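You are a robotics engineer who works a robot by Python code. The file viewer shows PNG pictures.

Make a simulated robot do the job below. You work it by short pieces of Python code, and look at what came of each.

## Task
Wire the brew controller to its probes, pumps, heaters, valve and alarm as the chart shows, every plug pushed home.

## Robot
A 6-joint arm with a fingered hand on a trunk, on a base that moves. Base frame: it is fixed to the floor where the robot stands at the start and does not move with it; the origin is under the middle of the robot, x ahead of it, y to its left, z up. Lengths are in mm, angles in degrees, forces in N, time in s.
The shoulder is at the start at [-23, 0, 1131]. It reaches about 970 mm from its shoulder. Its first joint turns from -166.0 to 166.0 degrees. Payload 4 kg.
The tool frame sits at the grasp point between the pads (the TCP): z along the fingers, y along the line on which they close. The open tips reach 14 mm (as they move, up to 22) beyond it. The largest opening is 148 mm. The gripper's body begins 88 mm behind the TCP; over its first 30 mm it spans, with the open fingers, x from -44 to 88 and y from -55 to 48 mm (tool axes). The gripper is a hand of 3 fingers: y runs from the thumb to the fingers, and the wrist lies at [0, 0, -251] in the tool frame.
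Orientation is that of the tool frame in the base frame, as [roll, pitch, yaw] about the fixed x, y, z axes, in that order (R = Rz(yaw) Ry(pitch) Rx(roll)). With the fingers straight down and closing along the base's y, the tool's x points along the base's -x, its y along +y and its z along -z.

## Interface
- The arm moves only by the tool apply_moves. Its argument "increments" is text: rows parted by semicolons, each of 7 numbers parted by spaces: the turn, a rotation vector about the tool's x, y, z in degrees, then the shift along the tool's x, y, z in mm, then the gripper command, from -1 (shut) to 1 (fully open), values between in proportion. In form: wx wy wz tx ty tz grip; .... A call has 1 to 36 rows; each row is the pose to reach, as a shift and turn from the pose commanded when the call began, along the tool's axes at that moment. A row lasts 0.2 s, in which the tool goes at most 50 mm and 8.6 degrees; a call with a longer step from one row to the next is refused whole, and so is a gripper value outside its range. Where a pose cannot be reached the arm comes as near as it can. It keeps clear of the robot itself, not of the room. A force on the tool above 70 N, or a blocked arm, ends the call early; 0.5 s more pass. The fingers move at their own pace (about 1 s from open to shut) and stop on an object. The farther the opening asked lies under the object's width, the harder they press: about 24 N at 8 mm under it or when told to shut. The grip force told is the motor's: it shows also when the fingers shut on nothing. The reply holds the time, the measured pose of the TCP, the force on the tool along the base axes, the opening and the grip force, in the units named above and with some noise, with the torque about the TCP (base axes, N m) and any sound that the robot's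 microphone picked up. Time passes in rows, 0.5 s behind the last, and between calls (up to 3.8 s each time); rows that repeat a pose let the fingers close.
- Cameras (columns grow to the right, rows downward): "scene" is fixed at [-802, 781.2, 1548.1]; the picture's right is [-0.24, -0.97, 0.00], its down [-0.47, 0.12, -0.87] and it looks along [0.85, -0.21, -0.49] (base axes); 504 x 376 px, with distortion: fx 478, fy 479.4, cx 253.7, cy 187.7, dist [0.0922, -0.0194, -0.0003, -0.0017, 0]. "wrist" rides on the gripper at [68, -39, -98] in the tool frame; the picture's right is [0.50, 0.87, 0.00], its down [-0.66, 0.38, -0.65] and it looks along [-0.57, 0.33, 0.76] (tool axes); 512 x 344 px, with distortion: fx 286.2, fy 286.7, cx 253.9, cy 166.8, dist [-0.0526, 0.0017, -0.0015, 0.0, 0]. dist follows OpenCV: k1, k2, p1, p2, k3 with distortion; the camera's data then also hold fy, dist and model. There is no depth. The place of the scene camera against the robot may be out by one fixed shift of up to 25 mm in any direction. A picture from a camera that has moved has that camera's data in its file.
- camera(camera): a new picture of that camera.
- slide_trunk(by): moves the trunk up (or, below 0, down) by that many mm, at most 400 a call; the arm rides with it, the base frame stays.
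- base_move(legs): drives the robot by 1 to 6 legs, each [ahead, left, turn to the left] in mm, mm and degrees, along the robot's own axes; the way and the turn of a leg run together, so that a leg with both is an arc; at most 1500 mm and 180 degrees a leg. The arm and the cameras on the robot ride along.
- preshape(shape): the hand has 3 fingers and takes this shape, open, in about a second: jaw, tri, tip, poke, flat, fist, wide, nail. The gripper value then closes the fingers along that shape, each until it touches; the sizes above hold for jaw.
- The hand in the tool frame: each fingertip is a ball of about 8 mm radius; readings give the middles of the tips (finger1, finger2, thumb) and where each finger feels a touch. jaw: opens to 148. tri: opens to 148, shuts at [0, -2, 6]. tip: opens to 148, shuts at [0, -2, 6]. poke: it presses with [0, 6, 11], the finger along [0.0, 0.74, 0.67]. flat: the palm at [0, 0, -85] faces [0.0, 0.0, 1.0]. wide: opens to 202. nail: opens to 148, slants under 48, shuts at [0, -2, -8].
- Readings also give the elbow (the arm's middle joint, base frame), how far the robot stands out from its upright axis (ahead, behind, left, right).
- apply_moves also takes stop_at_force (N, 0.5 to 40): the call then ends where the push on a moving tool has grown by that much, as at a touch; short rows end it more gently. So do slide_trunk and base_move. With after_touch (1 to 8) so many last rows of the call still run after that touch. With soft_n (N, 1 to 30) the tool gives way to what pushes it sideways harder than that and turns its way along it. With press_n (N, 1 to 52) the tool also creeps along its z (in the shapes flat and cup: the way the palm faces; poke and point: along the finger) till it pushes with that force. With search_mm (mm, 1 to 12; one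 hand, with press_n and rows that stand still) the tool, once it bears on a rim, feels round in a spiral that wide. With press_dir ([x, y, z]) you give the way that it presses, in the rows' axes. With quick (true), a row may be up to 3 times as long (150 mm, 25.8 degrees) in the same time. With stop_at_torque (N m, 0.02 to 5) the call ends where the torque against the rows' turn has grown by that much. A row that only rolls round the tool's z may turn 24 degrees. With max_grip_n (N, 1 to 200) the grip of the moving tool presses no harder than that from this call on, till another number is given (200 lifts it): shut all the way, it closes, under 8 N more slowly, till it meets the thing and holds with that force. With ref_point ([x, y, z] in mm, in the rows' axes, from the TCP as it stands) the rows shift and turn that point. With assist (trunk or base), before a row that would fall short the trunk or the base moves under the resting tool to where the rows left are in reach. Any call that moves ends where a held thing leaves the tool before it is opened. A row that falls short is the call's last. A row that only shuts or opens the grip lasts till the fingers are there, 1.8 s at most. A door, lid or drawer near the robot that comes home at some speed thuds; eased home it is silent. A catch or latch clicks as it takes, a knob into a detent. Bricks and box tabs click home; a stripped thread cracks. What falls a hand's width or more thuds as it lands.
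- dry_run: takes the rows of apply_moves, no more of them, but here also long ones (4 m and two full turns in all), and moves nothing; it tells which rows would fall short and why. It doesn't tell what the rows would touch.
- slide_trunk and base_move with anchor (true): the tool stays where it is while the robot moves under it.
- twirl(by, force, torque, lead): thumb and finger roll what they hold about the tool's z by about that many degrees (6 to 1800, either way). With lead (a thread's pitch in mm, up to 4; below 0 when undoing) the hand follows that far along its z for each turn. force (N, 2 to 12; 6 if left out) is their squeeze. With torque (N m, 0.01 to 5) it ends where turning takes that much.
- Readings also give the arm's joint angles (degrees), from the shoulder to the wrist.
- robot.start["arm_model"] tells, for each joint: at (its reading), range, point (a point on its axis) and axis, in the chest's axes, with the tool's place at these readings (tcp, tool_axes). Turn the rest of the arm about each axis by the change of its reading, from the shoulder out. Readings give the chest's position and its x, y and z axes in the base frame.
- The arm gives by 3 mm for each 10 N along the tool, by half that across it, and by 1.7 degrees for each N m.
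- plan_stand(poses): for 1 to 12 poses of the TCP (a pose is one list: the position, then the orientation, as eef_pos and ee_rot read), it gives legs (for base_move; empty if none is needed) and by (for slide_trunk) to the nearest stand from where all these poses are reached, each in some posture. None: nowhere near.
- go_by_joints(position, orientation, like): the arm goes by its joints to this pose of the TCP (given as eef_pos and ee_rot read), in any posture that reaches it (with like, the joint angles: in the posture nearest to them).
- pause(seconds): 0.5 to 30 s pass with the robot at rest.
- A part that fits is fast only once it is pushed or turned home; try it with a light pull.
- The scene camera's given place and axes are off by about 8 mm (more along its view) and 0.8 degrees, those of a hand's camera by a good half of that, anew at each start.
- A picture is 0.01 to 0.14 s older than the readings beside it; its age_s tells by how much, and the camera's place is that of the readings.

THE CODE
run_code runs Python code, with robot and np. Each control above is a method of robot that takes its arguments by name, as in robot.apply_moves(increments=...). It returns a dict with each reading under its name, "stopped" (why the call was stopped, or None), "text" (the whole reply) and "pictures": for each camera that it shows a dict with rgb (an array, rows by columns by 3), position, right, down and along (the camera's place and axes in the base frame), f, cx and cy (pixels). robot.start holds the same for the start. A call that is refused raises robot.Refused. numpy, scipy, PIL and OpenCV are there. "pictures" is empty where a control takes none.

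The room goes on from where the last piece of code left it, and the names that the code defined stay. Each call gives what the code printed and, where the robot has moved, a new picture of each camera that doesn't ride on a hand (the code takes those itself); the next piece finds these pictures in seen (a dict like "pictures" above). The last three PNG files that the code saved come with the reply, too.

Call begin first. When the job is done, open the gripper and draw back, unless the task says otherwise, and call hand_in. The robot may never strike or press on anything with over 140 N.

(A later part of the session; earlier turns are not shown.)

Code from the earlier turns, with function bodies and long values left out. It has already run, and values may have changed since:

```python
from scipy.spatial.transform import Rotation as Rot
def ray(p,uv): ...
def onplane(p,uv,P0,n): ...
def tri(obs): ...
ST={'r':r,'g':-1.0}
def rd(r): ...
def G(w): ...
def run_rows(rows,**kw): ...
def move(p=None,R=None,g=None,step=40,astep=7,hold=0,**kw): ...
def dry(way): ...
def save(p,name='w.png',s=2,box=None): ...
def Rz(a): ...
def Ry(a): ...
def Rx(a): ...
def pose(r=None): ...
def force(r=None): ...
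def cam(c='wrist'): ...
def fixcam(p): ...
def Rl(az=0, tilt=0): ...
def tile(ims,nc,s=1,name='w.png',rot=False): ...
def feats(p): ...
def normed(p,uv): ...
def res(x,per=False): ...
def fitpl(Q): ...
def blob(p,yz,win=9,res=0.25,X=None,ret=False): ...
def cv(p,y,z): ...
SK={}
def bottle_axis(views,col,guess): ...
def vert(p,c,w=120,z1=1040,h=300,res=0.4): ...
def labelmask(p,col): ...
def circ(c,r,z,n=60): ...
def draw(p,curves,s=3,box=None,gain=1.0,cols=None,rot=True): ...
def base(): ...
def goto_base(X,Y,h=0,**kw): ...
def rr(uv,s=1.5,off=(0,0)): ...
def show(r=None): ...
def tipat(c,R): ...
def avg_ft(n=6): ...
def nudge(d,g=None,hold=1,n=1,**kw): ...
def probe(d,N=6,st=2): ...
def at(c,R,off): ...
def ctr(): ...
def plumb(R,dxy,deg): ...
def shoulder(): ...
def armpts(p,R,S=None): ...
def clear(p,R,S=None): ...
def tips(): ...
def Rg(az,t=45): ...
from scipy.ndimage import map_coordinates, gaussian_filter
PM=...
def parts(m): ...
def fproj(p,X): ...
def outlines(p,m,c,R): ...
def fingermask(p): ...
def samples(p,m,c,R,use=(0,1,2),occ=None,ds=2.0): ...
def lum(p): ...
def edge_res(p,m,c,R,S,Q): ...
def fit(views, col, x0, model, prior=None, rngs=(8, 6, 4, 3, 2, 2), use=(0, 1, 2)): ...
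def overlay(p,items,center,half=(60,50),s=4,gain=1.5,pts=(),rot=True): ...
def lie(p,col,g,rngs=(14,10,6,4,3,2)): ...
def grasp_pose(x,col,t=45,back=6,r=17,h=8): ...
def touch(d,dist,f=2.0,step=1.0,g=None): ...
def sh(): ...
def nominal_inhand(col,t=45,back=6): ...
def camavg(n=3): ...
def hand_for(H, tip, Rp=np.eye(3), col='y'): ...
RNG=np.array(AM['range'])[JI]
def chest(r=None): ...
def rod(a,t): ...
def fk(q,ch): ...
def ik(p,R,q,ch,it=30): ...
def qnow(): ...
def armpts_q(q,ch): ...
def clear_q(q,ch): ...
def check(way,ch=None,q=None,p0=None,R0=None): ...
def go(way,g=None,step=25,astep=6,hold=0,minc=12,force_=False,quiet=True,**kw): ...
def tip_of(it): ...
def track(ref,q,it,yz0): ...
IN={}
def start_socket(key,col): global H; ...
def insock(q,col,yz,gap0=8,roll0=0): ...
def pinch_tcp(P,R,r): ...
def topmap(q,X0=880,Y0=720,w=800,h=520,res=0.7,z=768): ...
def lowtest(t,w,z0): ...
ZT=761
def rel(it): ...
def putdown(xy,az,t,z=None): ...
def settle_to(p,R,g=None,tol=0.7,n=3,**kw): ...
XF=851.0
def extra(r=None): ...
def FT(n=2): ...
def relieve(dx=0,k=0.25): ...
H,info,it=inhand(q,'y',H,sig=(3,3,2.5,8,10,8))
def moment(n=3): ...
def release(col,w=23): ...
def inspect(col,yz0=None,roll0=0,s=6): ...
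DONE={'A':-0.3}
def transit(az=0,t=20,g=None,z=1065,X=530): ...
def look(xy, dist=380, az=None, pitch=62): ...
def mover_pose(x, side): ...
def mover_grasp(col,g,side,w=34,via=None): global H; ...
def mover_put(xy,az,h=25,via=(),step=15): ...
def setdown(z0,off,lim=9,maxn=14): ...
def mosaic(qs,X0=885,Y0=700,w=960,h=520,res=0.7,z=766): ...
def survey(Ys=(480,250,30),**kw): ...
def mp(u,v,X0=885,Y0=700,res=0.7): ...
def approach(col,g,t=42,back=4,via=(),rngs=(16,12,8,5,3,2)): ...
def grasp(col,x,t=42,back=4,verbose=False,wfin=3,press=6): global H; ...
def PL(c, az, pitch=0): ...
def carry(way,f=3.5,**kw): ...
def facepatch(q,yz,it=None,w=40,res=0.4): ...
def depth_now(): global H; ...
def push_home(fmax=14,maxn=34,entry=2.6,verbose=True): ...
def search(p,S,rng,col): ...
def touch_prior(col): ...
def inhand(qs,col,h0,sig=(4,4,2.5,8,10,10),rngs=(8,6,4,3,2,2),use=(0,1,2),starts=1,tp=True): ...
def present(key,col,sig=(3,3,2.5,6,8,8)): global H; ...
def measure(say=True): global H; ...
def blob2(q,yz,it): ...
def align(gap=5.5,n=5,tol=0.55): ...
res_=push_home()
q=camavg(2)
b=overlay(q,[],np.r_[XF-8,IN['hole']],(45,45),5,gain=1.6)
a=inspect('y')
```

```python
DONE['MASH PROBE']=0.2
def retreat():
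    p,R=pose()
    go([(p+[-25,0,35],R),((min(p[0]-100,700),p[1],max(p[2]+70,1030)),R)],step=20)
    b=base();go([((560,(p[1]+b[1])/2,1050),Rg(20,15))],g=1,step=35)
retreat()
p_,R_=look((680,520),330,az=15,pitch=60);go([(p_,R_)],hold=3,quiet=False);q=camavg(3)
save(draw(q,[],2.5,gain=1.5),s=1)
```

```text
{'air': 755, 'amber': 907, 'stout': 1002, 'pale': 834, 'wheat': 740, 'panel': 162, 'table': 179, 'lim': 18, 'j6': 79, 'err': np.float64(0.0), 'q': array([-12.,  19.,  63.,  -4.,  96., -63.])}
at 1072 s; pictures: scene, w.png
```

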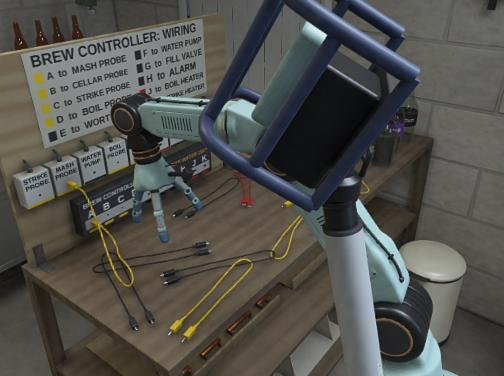

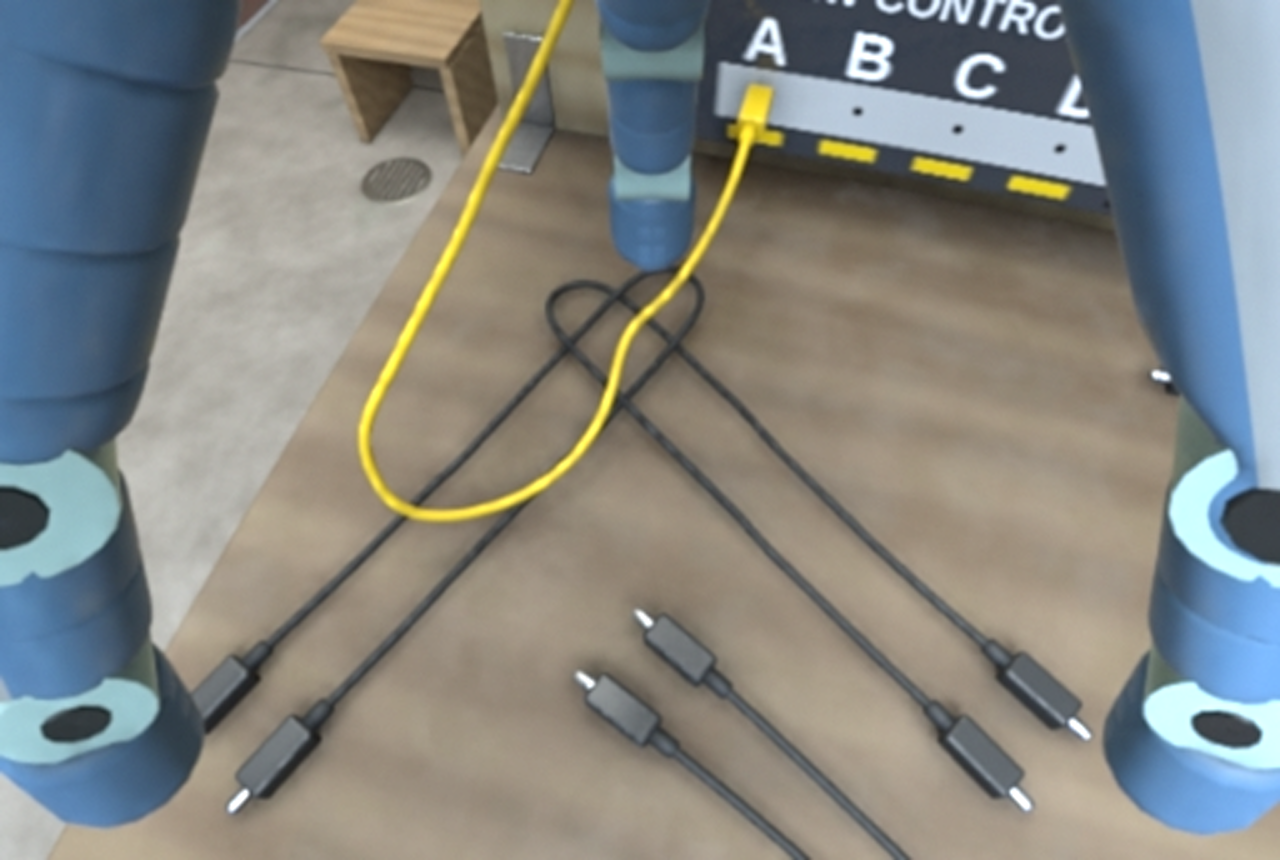

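```python
import inspect as _insp, types
print(pose()); print(base())
fs=[k for k,v in globals().items() if isinstance(v,types.FunctionType)]
print(fs)
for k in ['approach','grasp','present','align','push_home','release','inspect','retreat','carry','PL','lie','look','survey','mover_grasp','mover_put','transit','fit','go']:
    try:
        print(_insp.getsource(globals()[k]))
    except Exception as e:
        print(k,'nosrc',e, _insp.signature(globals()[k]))
```

```text
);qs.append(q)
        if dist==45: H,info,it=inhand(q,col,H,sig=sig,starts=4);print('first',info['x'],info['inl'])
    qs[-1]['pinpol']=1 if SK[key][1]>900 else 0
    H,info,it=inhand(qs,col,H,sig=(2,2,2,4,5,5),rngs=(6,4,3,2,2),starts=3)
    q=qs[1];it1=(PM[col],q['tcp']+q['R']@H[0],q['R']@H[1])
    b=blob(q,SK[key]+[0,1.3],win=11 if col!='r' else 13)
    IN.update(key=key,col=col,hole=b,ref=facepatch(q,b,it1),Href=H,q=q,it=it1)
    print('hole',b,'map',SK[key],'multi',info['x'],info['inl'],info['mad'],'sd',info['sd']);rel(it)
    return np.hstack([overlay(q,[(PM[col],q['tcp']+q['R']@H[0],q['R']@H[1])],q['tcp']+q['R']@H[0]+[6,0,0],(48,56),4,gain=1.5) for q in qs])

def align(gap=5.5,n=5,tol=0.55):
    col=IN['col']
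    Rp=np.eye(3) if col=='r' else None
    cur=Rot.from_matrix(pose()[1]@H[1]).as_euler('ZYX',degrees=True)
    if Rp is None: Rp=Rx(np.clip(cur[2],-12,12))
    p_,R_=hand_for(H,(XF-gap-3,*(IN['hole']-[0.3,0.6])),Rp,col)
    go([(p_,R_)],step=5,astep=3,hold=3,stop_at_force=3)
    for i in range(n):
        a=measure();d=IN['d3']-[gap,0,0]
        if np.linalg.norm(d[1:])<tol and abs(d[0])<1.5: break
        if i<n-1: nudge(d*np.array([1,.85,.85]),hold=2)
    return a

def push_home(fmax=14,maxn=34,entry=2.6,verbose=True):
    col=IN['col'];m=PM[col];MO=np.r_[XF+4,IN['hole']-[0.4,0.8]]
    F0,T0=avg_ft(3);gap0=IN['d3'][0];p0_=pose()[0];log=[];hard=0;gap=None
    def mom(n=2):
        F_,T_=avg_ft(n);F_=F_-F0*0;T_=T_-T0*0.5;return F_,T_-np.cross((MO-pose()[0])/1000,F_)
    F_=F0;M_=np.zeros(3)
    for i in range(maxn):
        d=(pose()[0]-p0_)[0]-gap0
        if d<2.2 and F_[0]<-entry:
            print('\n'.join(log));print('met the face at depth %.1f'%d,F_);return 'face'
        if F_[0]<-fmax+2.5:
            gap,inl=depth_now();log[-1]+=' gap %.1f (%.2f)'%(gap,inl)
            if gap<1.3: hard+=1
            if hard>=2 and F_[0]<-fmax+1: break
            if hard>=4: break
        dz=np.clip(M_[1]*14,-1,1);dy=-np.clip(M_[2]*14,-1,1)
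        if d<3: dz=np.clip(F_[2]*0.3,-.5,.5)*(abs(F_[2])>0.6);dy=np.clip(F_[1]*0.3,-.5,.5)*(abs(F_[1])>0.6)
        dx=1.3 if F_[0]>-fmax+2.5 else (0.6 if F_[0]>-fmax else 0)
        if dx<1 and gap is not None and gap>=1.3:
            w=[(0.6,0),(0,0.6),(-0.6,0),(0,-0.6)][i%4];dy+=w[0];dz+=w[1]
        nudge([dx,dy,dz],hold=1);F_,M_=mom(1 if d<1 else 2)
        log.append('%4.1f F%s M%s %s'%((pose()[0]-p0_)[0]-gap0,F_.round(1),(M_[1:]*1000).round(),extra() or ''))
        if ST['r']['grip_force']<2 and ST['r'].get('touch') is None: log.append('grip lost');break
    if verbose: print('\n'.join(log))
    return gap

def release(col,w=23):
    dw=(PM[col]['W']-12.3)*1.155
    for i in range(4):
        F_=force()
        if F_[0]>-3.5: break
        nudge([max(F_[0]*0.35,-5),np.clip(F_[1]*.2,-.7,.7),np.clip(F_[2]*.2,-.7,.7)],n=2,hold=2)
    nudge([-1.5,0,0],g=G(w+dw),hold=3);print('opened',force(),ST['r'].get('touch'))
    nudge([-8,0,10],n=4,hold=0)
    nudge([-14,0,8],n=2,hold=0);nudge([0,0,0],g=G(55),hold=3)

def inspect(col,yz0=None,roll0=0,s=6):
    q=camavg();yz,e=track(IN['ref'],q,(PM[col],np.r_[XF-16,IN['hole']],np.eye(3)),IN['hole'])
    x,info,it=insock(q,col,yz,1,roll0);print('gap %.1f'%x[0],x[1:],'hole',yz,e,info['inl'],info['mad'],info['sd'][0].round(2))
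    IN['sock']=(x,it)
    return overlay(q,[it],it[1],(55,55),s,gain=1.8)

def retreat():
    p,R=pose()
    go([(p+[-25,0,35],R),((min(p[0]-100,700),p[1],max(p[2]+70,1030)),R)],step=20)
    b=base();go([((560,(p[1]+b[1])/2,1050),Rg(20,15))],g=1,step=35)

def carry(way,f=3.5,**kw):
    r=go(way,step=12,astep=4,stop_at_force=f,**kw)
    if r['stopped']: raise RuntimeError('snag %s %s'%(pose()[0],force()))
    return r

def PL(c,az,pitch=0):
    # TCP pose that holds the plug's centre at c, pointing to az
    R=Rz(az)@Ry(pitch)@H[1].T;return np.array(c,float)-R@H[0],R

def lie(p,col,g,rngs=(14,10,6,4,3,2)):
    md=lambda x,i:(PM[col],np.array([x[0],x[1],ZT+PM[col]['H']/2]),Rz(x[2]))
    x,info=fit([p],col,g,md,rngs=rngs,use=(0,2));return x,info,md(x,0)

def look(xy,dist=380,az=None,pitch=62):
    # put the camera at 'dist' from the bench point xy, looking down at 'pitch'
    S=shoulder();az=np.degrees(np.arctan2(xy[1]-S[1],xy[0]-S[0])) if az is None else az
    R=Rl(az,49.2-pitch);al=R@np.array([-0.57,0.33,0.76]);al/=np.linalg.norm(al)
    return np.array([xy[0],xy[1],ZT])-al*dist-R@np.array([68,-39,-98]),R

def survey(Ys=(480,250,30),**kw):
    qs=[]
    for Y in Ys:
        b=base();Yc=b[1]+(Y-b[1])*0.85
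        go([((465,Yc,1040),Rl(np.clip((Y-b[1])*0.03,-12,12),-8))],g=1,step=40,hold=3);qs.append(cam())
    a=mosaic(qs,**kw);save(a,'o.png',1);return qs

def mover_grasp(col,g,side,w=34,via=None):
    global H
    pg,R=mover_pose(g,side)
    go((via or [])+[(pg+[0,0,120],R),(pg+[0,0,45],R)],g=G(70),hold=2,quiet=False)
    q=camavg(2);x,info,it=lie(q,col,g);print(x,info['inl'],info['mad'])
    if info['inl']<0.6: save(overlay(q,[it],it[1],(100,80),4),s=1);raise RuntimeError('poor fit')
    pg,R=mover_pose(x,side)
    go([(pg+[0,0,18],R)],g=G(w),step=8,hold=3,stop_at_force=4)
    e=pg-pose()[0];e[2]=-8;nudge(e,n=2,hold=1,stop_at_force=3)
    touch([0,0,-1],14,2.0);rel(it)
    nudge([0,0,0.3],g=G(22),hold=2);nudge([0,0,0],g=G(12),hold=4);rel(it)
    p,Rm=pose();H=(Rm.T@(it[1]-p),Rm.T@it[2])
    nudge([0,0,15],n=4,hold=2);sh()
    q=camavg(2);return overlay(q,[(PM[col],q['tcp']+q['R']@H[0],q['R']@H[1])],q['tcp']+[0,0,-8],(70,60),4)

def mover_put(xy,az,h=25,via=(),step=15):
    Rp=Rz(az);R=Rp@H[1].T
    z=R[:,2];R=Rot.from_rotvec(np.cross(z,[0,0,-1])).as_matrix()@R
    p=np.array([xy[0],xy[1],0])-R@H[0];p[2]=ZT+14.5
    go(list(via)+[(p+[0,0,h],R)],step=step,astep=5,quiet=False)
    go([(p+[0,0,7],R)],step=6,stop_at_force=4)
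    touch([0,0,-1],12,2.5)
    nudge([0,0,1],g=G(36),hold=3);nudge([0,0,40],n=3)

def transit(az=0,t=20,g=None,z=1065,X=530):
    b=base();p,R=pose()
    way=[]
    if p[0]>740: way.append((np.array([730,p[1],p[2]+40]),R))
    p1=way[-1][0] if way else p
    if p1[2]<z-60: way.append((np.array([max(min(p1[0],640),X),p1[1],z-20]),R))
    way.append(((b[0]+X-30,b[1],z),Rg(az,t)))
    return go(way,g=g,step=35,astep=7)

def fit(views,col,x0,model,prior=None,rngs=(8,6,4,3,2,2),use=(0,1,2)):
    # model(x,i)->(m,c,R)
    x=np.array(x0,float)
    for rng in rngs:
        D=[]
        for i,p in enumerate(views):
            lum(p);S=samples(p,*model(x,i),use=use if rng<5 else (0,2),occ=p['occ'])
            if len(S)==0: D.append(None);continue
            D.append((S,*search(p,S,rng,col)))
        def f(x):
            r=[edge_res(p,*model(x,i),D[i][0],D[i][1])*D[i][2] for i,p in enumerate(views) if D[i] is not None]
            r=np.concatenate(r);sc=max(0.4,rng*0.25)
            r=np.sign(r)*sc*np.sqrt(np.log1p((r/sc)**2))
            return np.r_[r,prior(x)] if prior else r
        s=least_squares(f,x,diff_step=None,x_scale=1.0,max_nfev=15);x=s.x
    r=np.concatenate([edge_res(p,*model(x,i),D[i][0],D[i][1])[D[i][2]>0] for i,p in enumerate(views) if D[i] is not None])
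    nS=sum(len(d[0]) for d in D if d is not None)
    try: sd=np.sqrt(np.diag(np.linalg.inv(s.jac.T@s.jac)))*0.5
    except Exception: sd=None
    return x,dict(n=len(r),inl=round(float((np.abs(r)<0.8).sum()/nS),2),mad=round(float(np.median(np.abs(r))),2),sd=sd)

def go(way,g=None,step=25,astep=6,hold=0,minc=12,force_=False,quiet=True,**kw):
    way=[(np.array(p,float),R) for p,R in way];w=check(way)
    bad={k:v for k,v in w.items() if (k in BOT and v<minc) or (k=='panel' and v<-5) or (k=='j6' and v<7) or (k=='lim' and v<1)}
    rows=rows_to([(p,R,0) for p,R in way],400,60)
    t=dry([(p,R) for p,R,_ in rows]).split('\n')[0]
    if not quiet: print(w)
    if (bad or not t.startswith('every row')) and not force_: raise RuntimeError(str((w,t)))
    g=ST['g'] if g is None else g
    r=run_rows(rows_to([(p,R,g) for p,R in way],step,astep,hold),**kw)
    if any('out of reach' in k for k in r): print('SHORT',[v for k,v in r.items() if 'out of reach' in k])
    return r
at 1072 s; pictures: none, as the robot has not moved
```

```python
print(pose()); print(base())
print(fs)
```

```text
(array([575.67, 492.74, 936.  ]), array([[-0.95,  0.24, -0.18],
       [ 0.26,  0.97, -0.05],
       [ 0.16, -0.09, -0.98]]))
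[ 69.6  399.18  -0.05]
['Kof', 'Rc', 'ray', 'proj', 'onz', 'onplane', 'tri', 'up', 'ortho', 'sh', 'rd', 'pose', 'G', 'rows_to', 'fmt', 'run_rows', 'move', 'dry', 'cam', 'save', 'Rz', 'Ry', 'Rx', 'force', 'fixcam', 'Rl', 'tile', 'least_squares', 'feats', 'normed', 'res', 'fitpl', 'blob', 'cv', 'labelmask', 'bottle_axis', 'vert', 'circ', 'draw', 'base', 'goto_base', 'rr', 'show', 'tipat', 'avg_ft', 'nudge', 'probe', 'at', 'ctr', 'plumb', 'setdown', 'shoulder', 'armpts', 'clear', 'tips', 'Rg', 'map_coordinates', 'gaussian_filter', 'parts', 'fproj', 'outlines', 'fingermask', 'samples', 'lum', 'search', 'edge_res', 'fit', 'overlay', 'md', 'lie', 'grasp_pose', 'touch', 'nominal_inhand', 'camavg', 'inhand', 'check', 'go', 'hand_for', 'chest', 'rod', 'fk', 'ik', 'qnow', 'armpts_q', 'clear_q', 'tip_of', 'facepatch', 'track', 'start_socket', 'measure', 'insock', 'pinch_tcp', 'topmap', 'lowtest', 'approach', 'rel', 'putdown', 'settle_to', 'grasp', 'present', 'align', 'extra', 'FT', 'relieve', 'moment', 'release', 'inspect', 'transit', 'look', 'mover_pose', 'mover_grasp', 'mover_put', 'mosaic', 'survey', 'mp', 'PL', 'carry', '_fp', 'depth_now', 'push_home', 'touch_prior', 'blob2', 'retreat']
at 1072 s; pictures: none, as the robot has not moved
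```

```python
transit(g=1)
goto_base(40,250)
QS=survey()
```

```text
Traceback (most recent call last):
  File "code119", line 1, in <module>
    transit(g=1)
    ~~~~~~~^^^^^
  File "code95", line 11, in transit
    return go(way,g=g,step=35,astep=7)
  File "code66", line 31, in go
    if (bad or not t.startswith('every row')) and not force_: raise RuntimeError(str((w,t)))
                                                              ^^^^^^^^^^^^^^^^^^^^^^^^^^^^^^
RuntimeError: ({'air': 741, 'amber': 883, 'stout': 994, 'pale': 784, 'wheat': 683, 'panel': 163, 'table': 201, 'lim': -4, 'j6': 73, 'err': np.float64(0.1), 'q': array([ 0., -6., 79.,  0., 73., 60.])}, 'would fall short: row 1 (row 1: joint 5 at its end (1 is at the shoulder); short by 12.0 mm and 0.0 degrees; another posture of the arm reaches the last pose; with assist the robot looks for a place from which the rows are in reach)')
at 1072 s; pictures: scene
```

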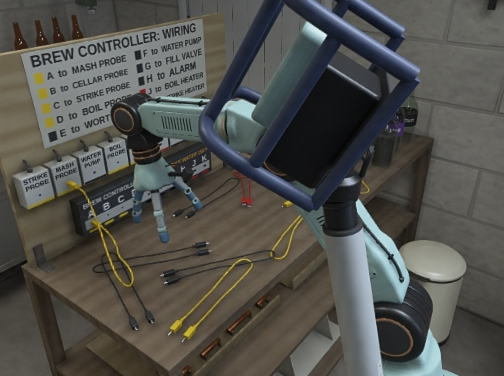

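```python
b=base()
print(qnow(),RNG)
go([((545,b[1],1040),Rg(0,20))],g=1,step=35,astep=7,quiet=False)
goto_base(40,250)
QS=survey()
```

```text
[-12.4  18.3  62.8  -3.5  96.1 -63.1] [[-164.  164.]
 [ -84.  118.]
 [   2.  147.]
 [-164.  164.]
 [-115.  115.]
 [-172.  172.]]
{'air': 735, 'amber': 877, 'stout': 987, 'pale': 779, 'wheat': 677, 'panel': 167, 'table': 184, 'lim': 19, 'j6': 68, 'err': np.float64(0.3), 'q': array([  0., -10.,  88.,   0.,  68.,  60.])}
base [ 39.4  251.11  -0.35]
at 1087 s; pictures: scene, o.png
```

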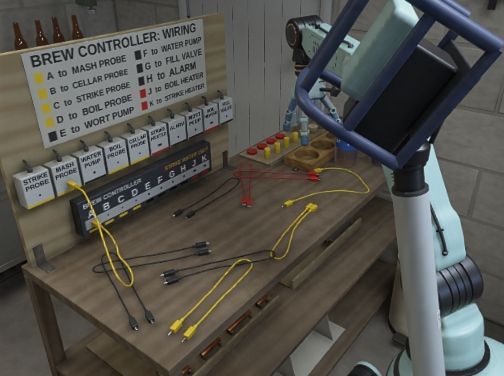

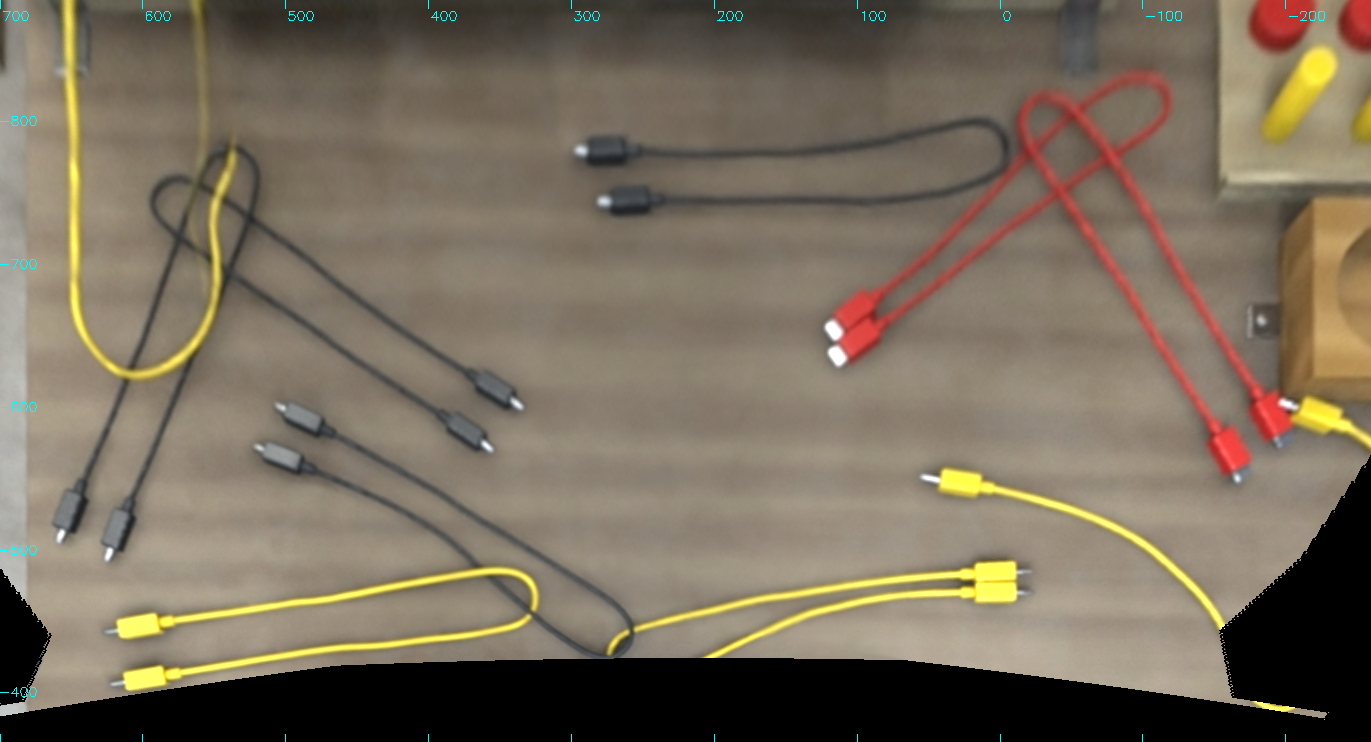

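```python
KV=[]
for az,pitch,dist in((10,55,200),(60,50,190),(-30,50,200)):
    try:
        p_,R_=look((594,486),dist,az,pitch)
        go([(p_,R_)],g=1,step=35,astep=8,hold=3);KV.append(camavg(3));print(p_)
    except Exception as e: print(az,e)
ims=[]
for q in KV:
    x,info,it=lie(q,'k',(594,486,62));print(x,info);ims.append(overlay(q,[],it[1],(45,40),5,gain=1.8))
tile(ims,3)
```

```text
[547.83 477.47 819.18]
[571.62 446.49 807.22]
[548.91 511.59 814.87]
[593.59 487.81  62.96] {'n': 57, 'inl': 0.63, 'mad': 0.42, 'sd': array([0.12, 0.16, 0.37])}
[591.18 485.84  63.38] {'n': 49, 'inl': 0.61, 'mad': 0.71, 'sd': array([0.14, 0.25, 0.36])}
[591.17 488.5   62.81] {'n': 58, 'inl': 0.66, 'mad': 0.47, 'sd': array([0.13, 0.19, 0.43])}
at 1096 s; pictures: scene, w.png
```

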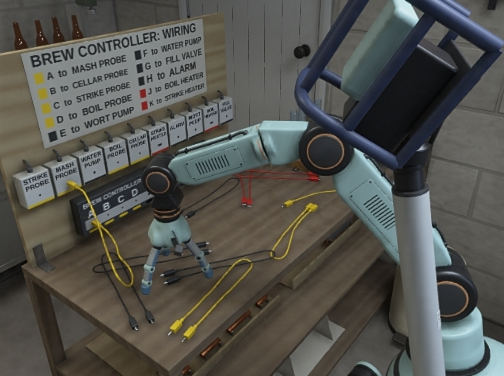

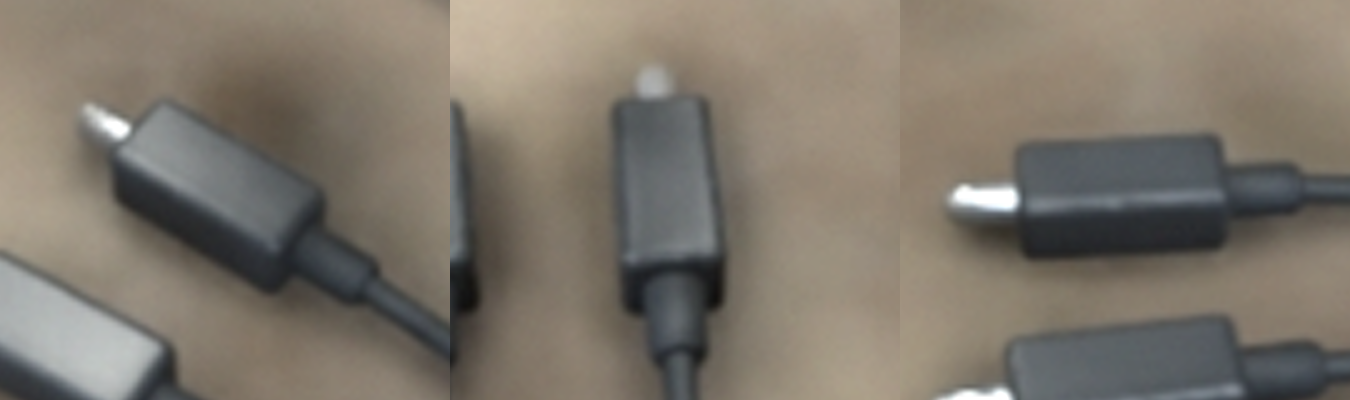

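```python
X0=[lie(q,'k',(594,486,62))[0] for q in KV]
def mdk(x,i):
    m=dict(L=x[0],W=x[1],H=x[2],pl=x[3],pw=x[4],ph=x[4],bl=x[5],bd=x[6])
    o=x[7+3*i:10+3*i]
    return m,np.array([o[0],o[1],ZT+x[2]/2]),Rz(o[2])
x0=np.r_[27,13,12,10,5.5,10,7,np.concatenate(X0)]
xk,info=fit(KV,'k',x0,mdk,prior=lambda x:0.3*(x-x0)/np.r_[3,2,2,3,1,3,1,np.ones(9)*3],rngs=(5,4,3,3,2,2),use=(0,1,2))
print(xk.round(2),info)
tile([overlay(q,[mdk(xk,i)],mdk(xk,i)[1],(45,40),5,gain=1.8) for i,q in enumerate(KV)],3)
```

```text
[ 27.17  12.71  10.98   8.95   3.98   9.95   6.92 593.59 488.07  64.2  590.75 485.68  64.31 590.89 488.55  64.4 ] {'n': 185, 'inl': 0.95, 'mad': 0.2, 'sd': array([0.21, 0.12, 0.21, 0.37, 0.47, 4.99, 0.13, 0.13, 0.14, 0.32, 0.16, 0.3 , 0.27, 0.12, 0.13, 0.36])}
at 1096 s; pictures: w.png
```

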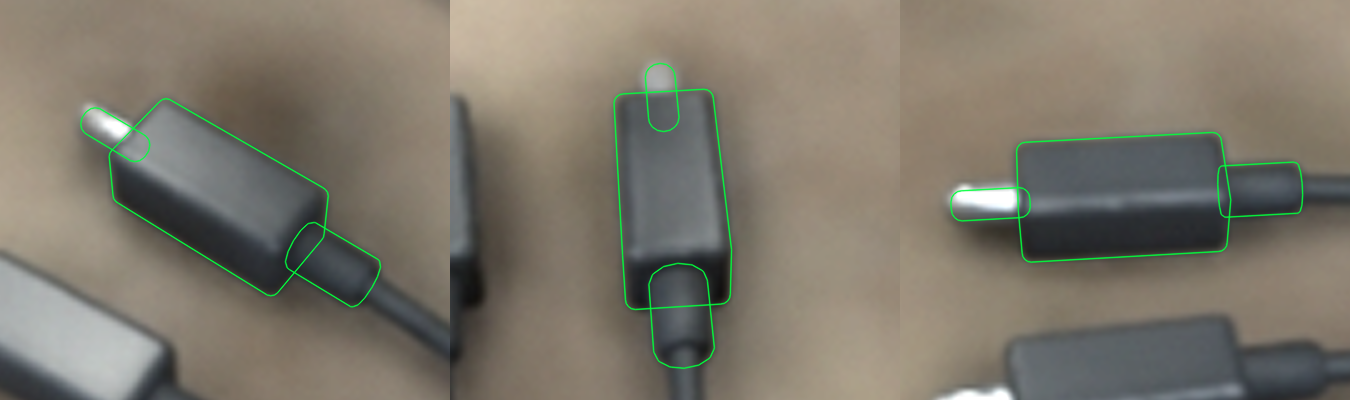

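```python
PM['k'].update(L=27.2,W=12.5,H=11.5,pl=9.5,pw=4.8,ph=4.8,bl=10,bd=7)
p,R=pose();go([(p+[0,0,120],R)],step=35)
ims=[]
for az,pitch,dist,xy in((50,50,260,(740,545)),):
    p_,R_=look(xy,dist,az,pitch);print(p_)
    go([(p_,R_)],g=1,step=35,astep=8,hold=3,stop_at_force=5);q=camavg(3)
    ims.append(overlay(q,[],np.r_[xy,ZT],(110,80),5,gain=2))
tile(ims,1)
```

```text
[682.15 475.39 860.76]
Traceback (most recent call last):
  File "code123", line 6, in <module>
    go([(p_,R_)],g=1,step=35,astep=8,hold=3,stop_at_force=5);q=camavg(3)
    ~~^^^^^^^^^^^^^^^^^^^^^^^^^^^^^^^^^^^^^^^^^^^^^^^^^^^^^^
  File "code66", line 31, in go
    if (bad or not t.startswith('every row')) and not force_: raise RuntimeError(str((w,t)))
                                                              ^^^^^^^^^^^^^^^^^^^^^^^^^^^^^^
RuntimeError: ({'air': 647, 'amber': 790, 'stout': 886, 'pale': 719, 'wheat': 621, 'panel': 128, 'table': 96, 'lim': 15, 'j6': 88, 'err': np.float64(15.0), 'q': array([-21.,  41.,  36.,  -5.,  90., -89.])}, 'would fall short: row 2 (row 2: the arm is stretched; short by 25.0 mm and 12.0 degrees; the last pose is in reach with the trunk moved by 150.0 mm; with assist the robot looks for a place from which the rows are in reach)')
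at 1097 s; pictures: scene
```

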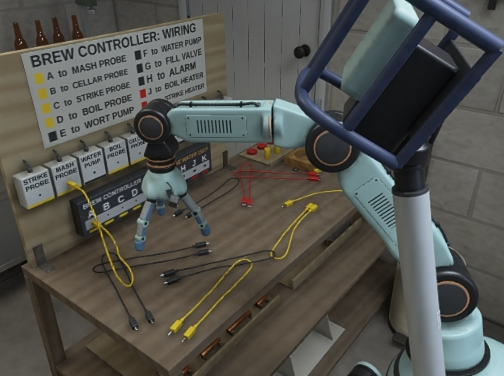

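```python
goto_base(80,330)
ims=[]
for az,pitch,dist,xy in((60,48,250,(735,545)),):
    p_,R_=look(xy,dist,az,pitch);print(p_)
    go([(p_,R_)],g=1,step=35,astep=8,hold=3,stop_at_force=5);q=camavg(3)
    ims.append(overlay(q,[],np.r_[xy,ZT],(110,80),5,gain=2))
tile(ims,1)
```

```text
base [ 80.59 328.81  -0.05]
[691.75 469.25 850.12]
at 1107 s; pictures: scene, w.png
```

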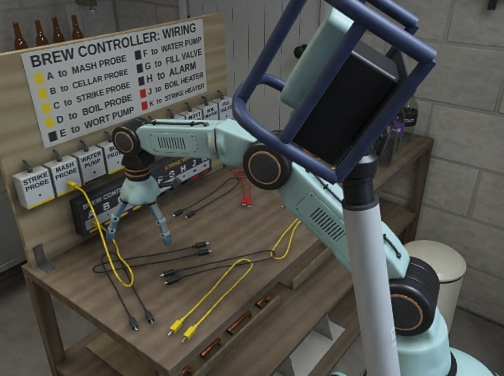

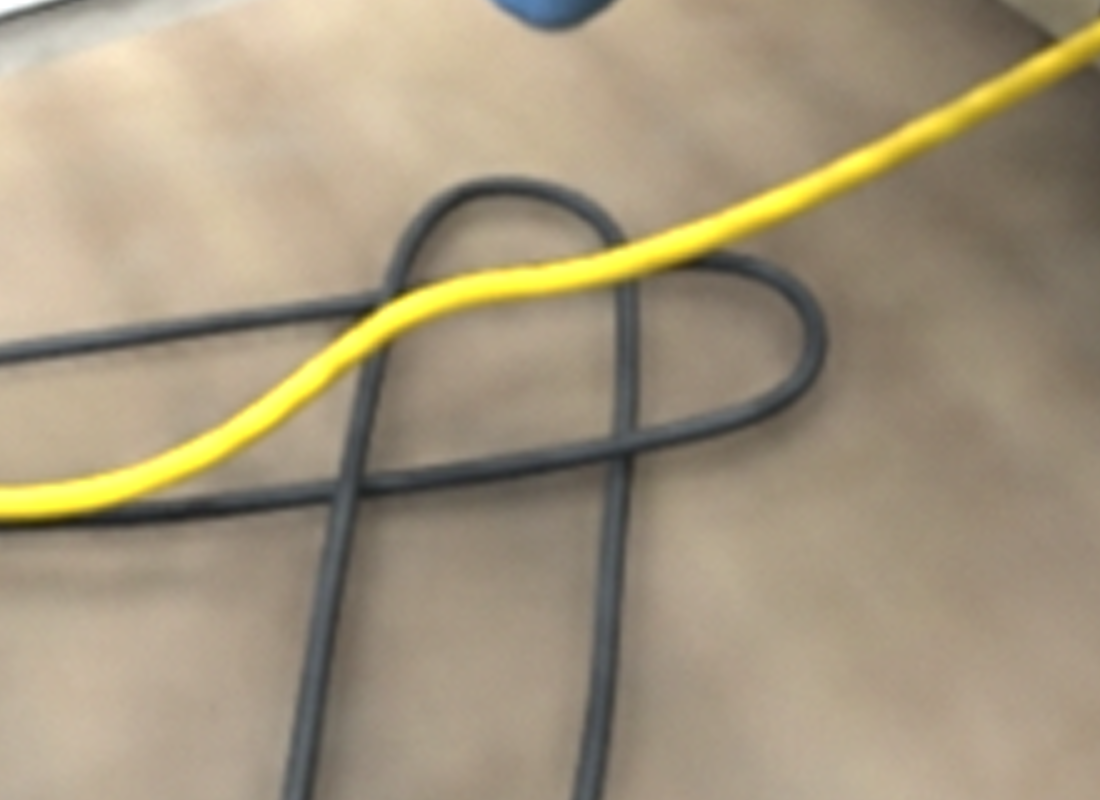

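```python
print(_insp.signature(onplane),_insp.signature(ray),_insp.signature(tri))
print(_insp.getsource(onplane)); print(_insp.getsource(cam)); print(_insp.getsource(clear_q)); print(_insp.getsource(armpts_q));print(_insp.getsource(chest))
p,R=pose();go([(p+[-60,-30,90],R),((560,400,1030),Rg(40,10))],step=30)
sc=cam('scene');save(sc,'s.png',4,box=(0,150,260,360))
```

```text
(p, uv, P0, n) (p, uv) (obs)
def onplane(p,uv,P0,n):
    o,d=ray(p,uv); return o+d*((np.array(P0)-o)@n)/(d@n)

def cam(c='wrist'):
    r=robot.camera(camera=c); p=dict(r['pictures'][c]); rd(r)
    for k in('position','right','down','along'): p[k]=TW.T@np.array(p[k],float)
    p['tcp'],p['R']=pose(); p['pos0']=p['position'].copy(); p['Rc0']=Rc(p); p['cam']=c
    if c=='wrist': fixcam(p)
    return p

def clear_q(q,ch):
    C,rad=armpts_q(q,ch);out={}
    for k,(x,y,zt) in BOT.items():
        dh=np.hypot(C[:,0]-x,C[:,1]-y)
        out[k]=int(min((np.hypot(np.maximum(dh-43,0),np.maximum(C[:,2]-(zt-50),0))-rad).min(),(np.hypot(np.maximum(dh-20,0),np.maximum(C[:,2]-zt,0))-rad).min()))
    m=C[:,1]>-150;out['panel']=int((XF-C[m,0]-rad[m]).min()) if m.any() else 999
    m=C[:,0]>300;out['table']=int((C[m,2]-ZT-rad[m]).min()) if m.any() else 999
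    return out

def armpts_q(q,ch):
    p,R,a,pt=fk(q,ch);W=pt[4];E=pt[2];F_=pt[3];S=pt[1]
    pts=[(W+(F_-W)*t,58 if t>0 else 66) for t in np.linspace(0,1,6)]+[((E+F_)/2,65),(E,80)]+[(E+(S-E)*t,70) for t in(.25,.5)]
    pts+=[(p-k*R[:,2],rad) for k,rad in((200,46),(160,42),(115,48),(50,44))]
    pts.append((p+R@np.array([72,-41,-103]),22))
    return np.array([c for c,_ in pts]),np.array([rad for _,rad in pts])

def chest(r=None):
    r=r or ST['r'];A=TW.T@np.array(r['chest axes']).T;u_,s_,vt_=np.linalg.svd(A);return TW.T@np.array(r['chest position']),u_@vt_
at 1113 s; pictures: scene, s.png
```

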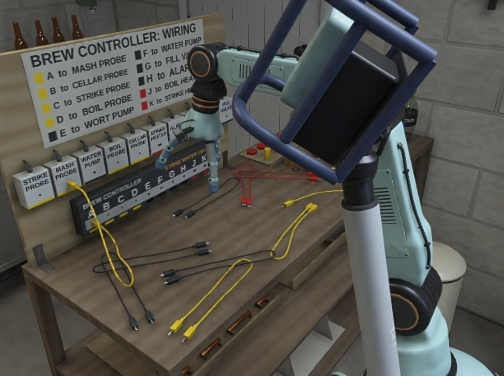

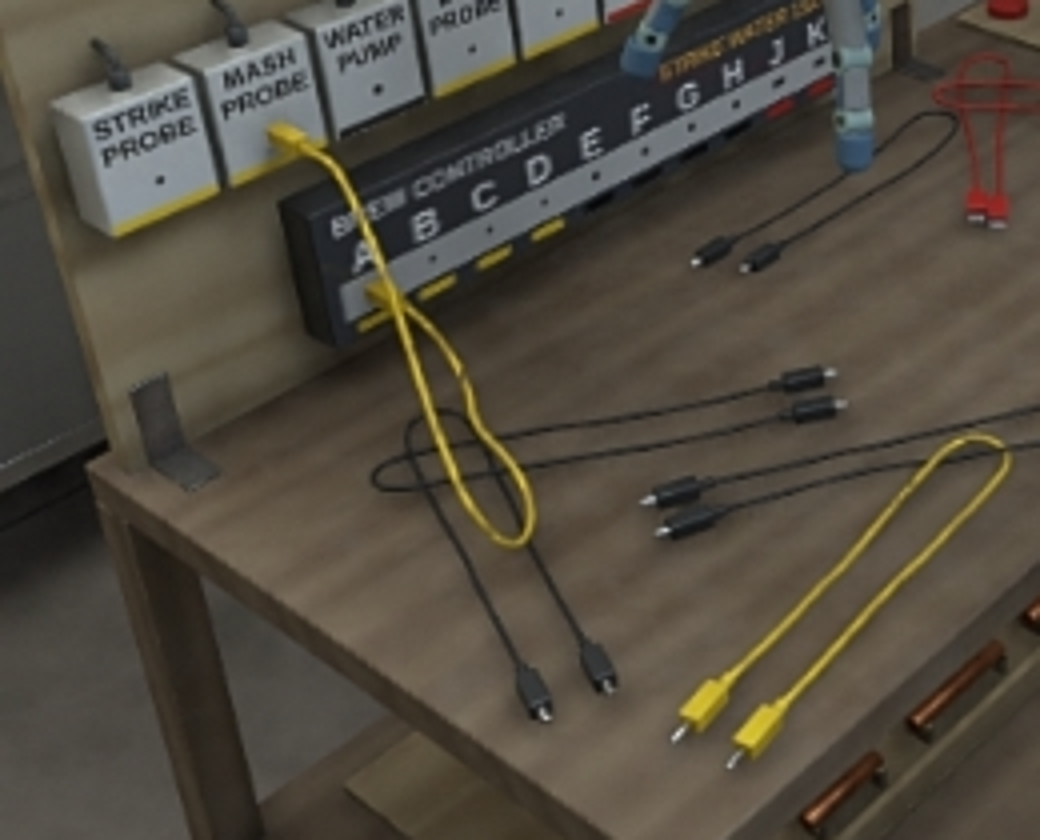

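```python
goto_base(60,470)
pg,R=grasp_pose((516,617,163),'k',42,4,r=17,h=9)
print(check([((540,560,950),Rg(120,10)),(pg+[0,0,110],R),(pg,R)]))
x,a=approach('k',(516,617,163),via=[((540,560,950),Rg(120,10))]);save(a,s=1.2)
```

```text
base [ 57.83 469.03  -0.15]
{'air': 809, 'amber': 957, 'stout': 1062, 'pale': 871, 'wheat': 771, 'panel': 101, 'table': 12, 'lim': -2, 'j6': 81, 'err': np.float64(0.3), 'q': array([ -9.,  38.,  62.,  16., 104., -95.])}
Traceback (most recent call last):
  File "code126", line 4, in <module>
    x,a=approach('k',(516,617,163),via=[((540,560,950),Rg(120,10))]);save(a,s=1.2)
        ~~~~~~~~^^^^^^^^^^^^^^^^^^^^^^^^^^^^^^^^^^^^^^^^^^^^^^^^^^^^
  File "code106", line 4, in approach
    go(list(via)+[(pg+[0,0,110],R),(pg+[0,0,50],R)],g=G(70),step=35,astep=8,hold=3)
    ~~^^^^^^^^^^^^^^^^^^^^^^^^^^^^^^^^^^^^^^^^^^^^^^^^^^^^^^^^^^^^^^^^^^^^^^^^^^^^^
  File "code66", line 31, in go
    if (bad or not t.startswith('every row')) and not force_: raise RuntimeError(str((w,t)))
                                                              ^^^^^^^^^^^^^^^^^^^^^^^^^^^^^^
RuntimeError: ({'air': 809, 'amber': 959, 'stout': 1063, 'pale': 874, 'wheat': 774, 'panel': 101, 'table': 62, 'lim': -2, 'j6': 81, 'err': np.float64(0.3), 'q': array([ -9.,  36.,  59.,  16., 109., -93.])}, 'would fall short: row 3 (row 3: joint 5 at its end (1 is at the shoulder); short by 4.0 mm and 3.0 degrees; another posture of the arm reaches the last pose; with assist the robot looks for a place from which the rows are in reach)')
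at 1115 s; pictures: scene
```

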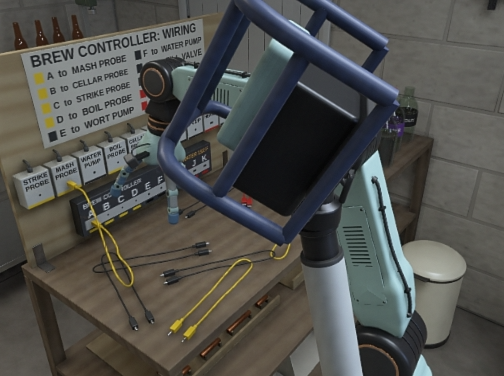

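```python
def check_at(B,way,p0=None,R0=None):
    c,A=chest();b=base();d=np.array([B[0]-b[0],B[1]-b[1],0])
    p,R=pose()
    w=check(way,ch=(c+d,A),p0=(p+d if p0 is None else p0),R0=(R if R0 is None else R0))
    return {k:v for k,v in w.items() if k in('panel','table','lim','j6','err','q') or v<60}
pg,R=grasp_pose((516,617,163),'k',42,4,r=17,h=9)
for B in((20,470),(20,400),(40,330),(60,330),(20,330),(60,280)):
    print(B,check_at(B,[((540,560,900),Rg(120,10)),(pg+[0,0,70],R),(pg,R)]))
```

```text
(20, 470) {'panel': 101, 'table': 12, 'lim': -5, 'j6': 80, 'err': np.float64(0.3), 'q': array([ -8.,  47.,  46.,  16., 112., -93.])}
(20, 400) {'panel': 101, 'table': 12, 'lim': -8, 'j6': 79, 'err': np.float64(0.3), 'q': array([-14.,  51.,  38.,  19., 113., -86.])}
(40, 330) {'panel': 101, 'table': 12, 'lim': -6, 'j6': 78, 'err': np.float64(0.3), 'q': array([-21.,  51.,  38.,  21., 111., -80.])}
(60, 330) {'panel': 101, 'table': 12, 'lim': 1, 'j6': 77, 'err': np.float64(0.3), 'q': array([-21.,  46.,  49.,  21., 105., -81.])}
(20, 330) {'panel': 102, 'table': 12, 'lim': -17, 'j6': 79, 'err': np.float64(29.8), 'q': array([-20.,  65.,   9.,  24., 125., -74.])}
(60, 280) {'panel': 101, 'table': 12, 'lim': -3, 'j6': 77, 'err': np.float64(0.1), 'q': array([-25.,  52.,  38.,  23., 109., -75.])}
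at 1115 s; pictures: none, as the robot has not moved
```

```python
for B in((108,470),(108,420),(108,370)):
    print(B,check_at(B,[((540,560,900),Rg(120,10)),(pg+[0,0,70],R),(pg,R)]))
def approach(col,g,t=42,back=4,via=(),rngs=(16,12,8,5,3,2),h0=110):
    pg,R=grasp_pose(g,col,t,back,r=17,h=9)
    go(list(via)+[(pg+[0,0,h0],R),(pg+[0,0,50],R)],g=G(70),step=35,astep=8,hold=3)
    q=camavg(2);x,info,it=lie(q,col,g,rngs);print('far',x,info['inl'],info['mad'])
    a=overlay(q,[it],it[1],(96,84),3,gain=1.6)
    if info['inl']<0.55: save(a,s=1.3);raise RuntimeError('poor fit')
    pg,R=grasp_pose(x,col,t,back,r=17,h=9)
    go([(pg+[0,0,16],R)],g=G(42),step=10,hold=3,stop_at_force=4)
    q=camavg(2);x,info,it=lie(q,col,x,(6,4,3,2));print('near',x,info['inl'],info['mad'])
    return x,np.hstack([a,overlay(q,[it],it[1],(72,63),4,gain=1.6)])
goto_base(108,430)
x,a=approach('k',(516,617,163),via=[((540,560,900),Rg(120,10))],h0=70);save(a,s=1.2)
```

```text
(108, 470) {'panel': 101, 'table': 12, 'lim': 10, 'j6': 74, 'err': np.float64(0.3), 'q': array([-10.,  30.,  78.,  16.,  96., -97.])}
(108, 420) {'panel': 101, 'table': 12, 'lim': 11, 'j6': 73, 'err': np.float64(0.3), 'q': array([-15.,  32.,  76.,  18.,  96., -92.])}
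(108, 370) {'panel': 101, 'table': 12, 'lim': 11, 'j6': 73, 'err': np.float64(0.3), 'q': array([-19.,  34.,  71.,  19.,  96., -87.])}
base [109.39 429.77  -0.25]
far [514.77 617.39 158.68] 1.0 0.06
near [515.75 617.63 158.55] 0.98 0.07
at 1122 s; pictures: scene, w.png
```

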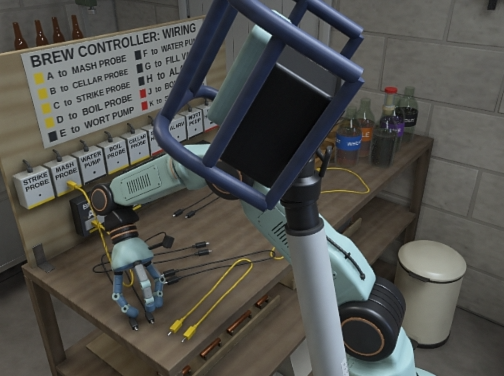

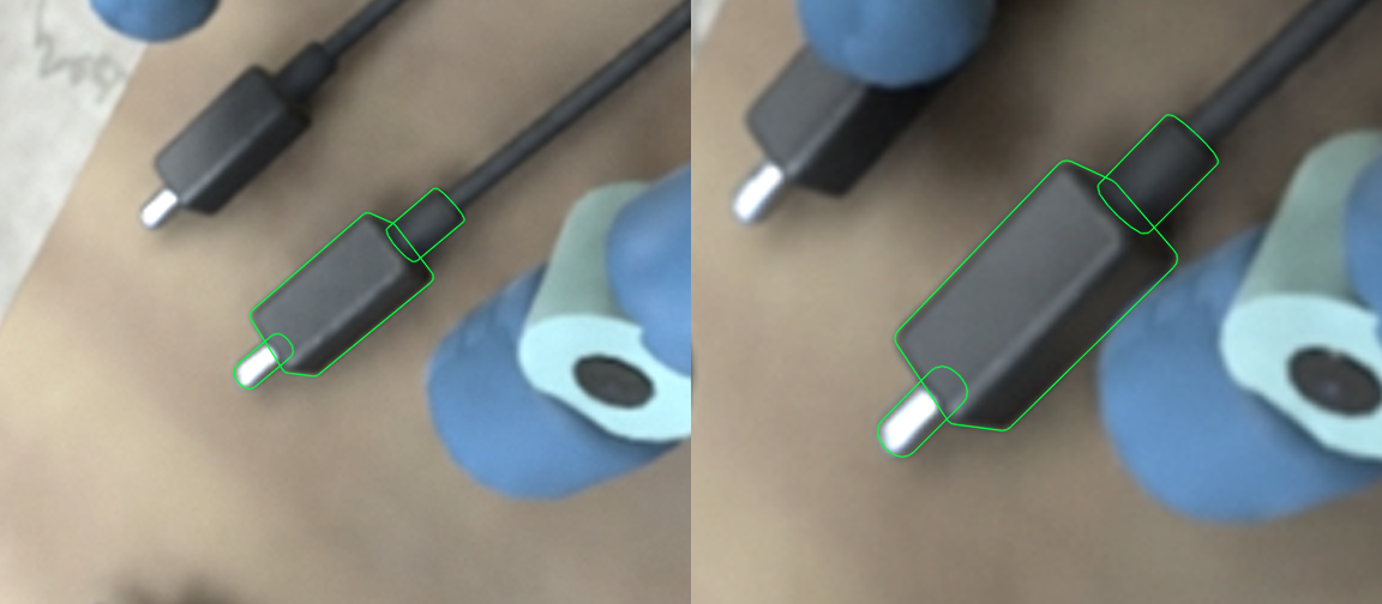

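```python
a=grasp('k',x,back=4,verbose=True);save(a,s=1.3)
```

```text
tips [array([11.2,  0. , 31.5]), array([-11. , -17.2,  12.3]), array([-10.1,  18.1,  11. ])] touch [None, None, None] F [ 0.25 -0.15 -0.07] w 25.7 0.0
  tips [array([12.3,  0.4, 23.4]), array([ -9.2, -18. ,   3.2]), array([-8.3, 18.7,  3. ])] touch [None, None, array([-6.4, 16.8, -7. ])] F [-0.02 -0.36  0.3 ] w 24.9 0.0
  tips [array([ 8. ,  0.7, 20.2]), array([ -8.5, -12.1,   6. ]), array([-9.7, 14.5,  4.7])] touch [None, array([-8.2, -5. ,  5.9]), array([-8.7,  7.5,  5.5])] F [-0.12  0.71  1.32] w 18.4 1.1
  tips [array([ 9.9,  0.3, 19.2]), array([ -9.1, -12.5,   3.2]), array([-9.8, 15.1,  2.7])] touch [None, None, array([-6.7, 13.4, -7.3])] F [-1.78 -0.97  4.84] w 18.9 0.5
  tips [array([ 1. , -0.8, 13.4]), array([ -8.8, -13.6,   2.6]), array([-9.7, 11.4,  2.6])] touch [None, array([-8.6, -7.6,  2.2]), array([-6.6,  6.8, -1.5])] F [-0.23 -0.07  5.17] w 14.9 2.7
  tips [array([-5.4,  0.2, 14.4]), array([ -7.9, -11.5,   4.6]), array([-9.3, 10. ,  3.9])] touch [array([-2.5, -2.6,  4.6]), array([-7.4, -7.7,  3.6]), array([-8.3,  6.9,  4. ])] F [-0.04 -0.15  7.3 ] w 15.4 16.0
in hand [ 1.36 -0.65 -2.64  3.95 14.75 -5.66] 0.78 0.19
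  tips [array([-13.3,   0.6,  13.2]), array([ -9.6, -11.7,   3.8]), array([-12.8,  11.3,   2.2])] touch [array([-7.8, -3.1,  4.8]), array([-9.8, -7.5,  2.7]), array([-11.9,   7. ,   2.1])] F [-0.09  0.02 -0.13] w 15.1 16.9
at 1137 s; pictures: scene, w.png
```

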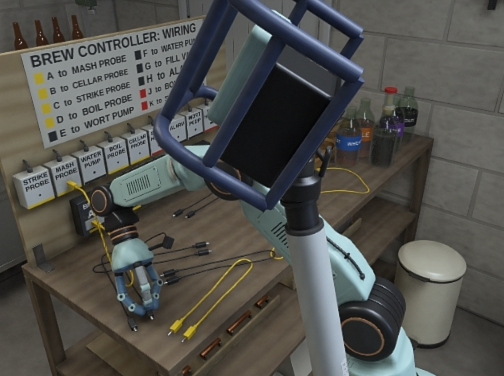

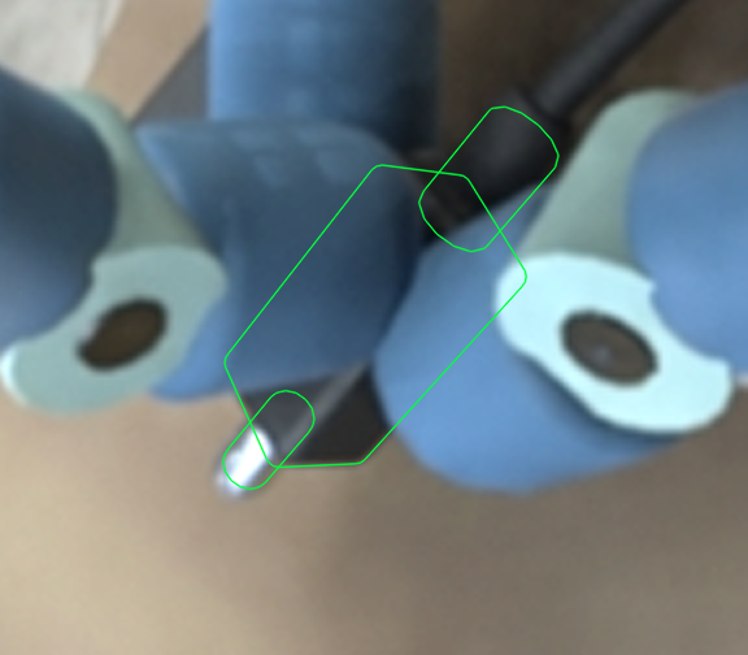

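```python
print(H)
carry([PL((510,612,815),155,25),PL((500,570,860),120,35),PL((490,480,870),80,30)],quiet=False);sh()
sc=cam('scene');save(sc,'s.png',3,box=(0,120,330,370))
```

```text
(array([-2.49, -1.45, 15.75]), array([[ 0.42,  0.6 ,  0.68],
       [ 0.35, -0.8 ,  0.48],
       [ 0.84,  0.04, -0.55]]))
{'air': 676, 'amber': 822, 'stout': 930, 'pale': 728, 'wheat': 628, 'panel': 124, 'table': 46, 'lim': 22, 'j6': 67, 'err': np.float64(0.2), 'q': array([ 12.,  -8., 114.,  32.,  68., -54.])}
p [488.3 475.4 882.8] F [-0.07  0.56 -0.2 ] w 15.2 24.3 [[0.9, -0.2, -0.5], [-10.6, 5.8, 3.6], [0.2, -12.9, 3.7]] [[-2.2, -0.2, 7.4], [-8.8, 1.8, 4.2], [-1.8, -9.2, 3.8]] {}
at 1146 s; pictures: scene, s.png
```

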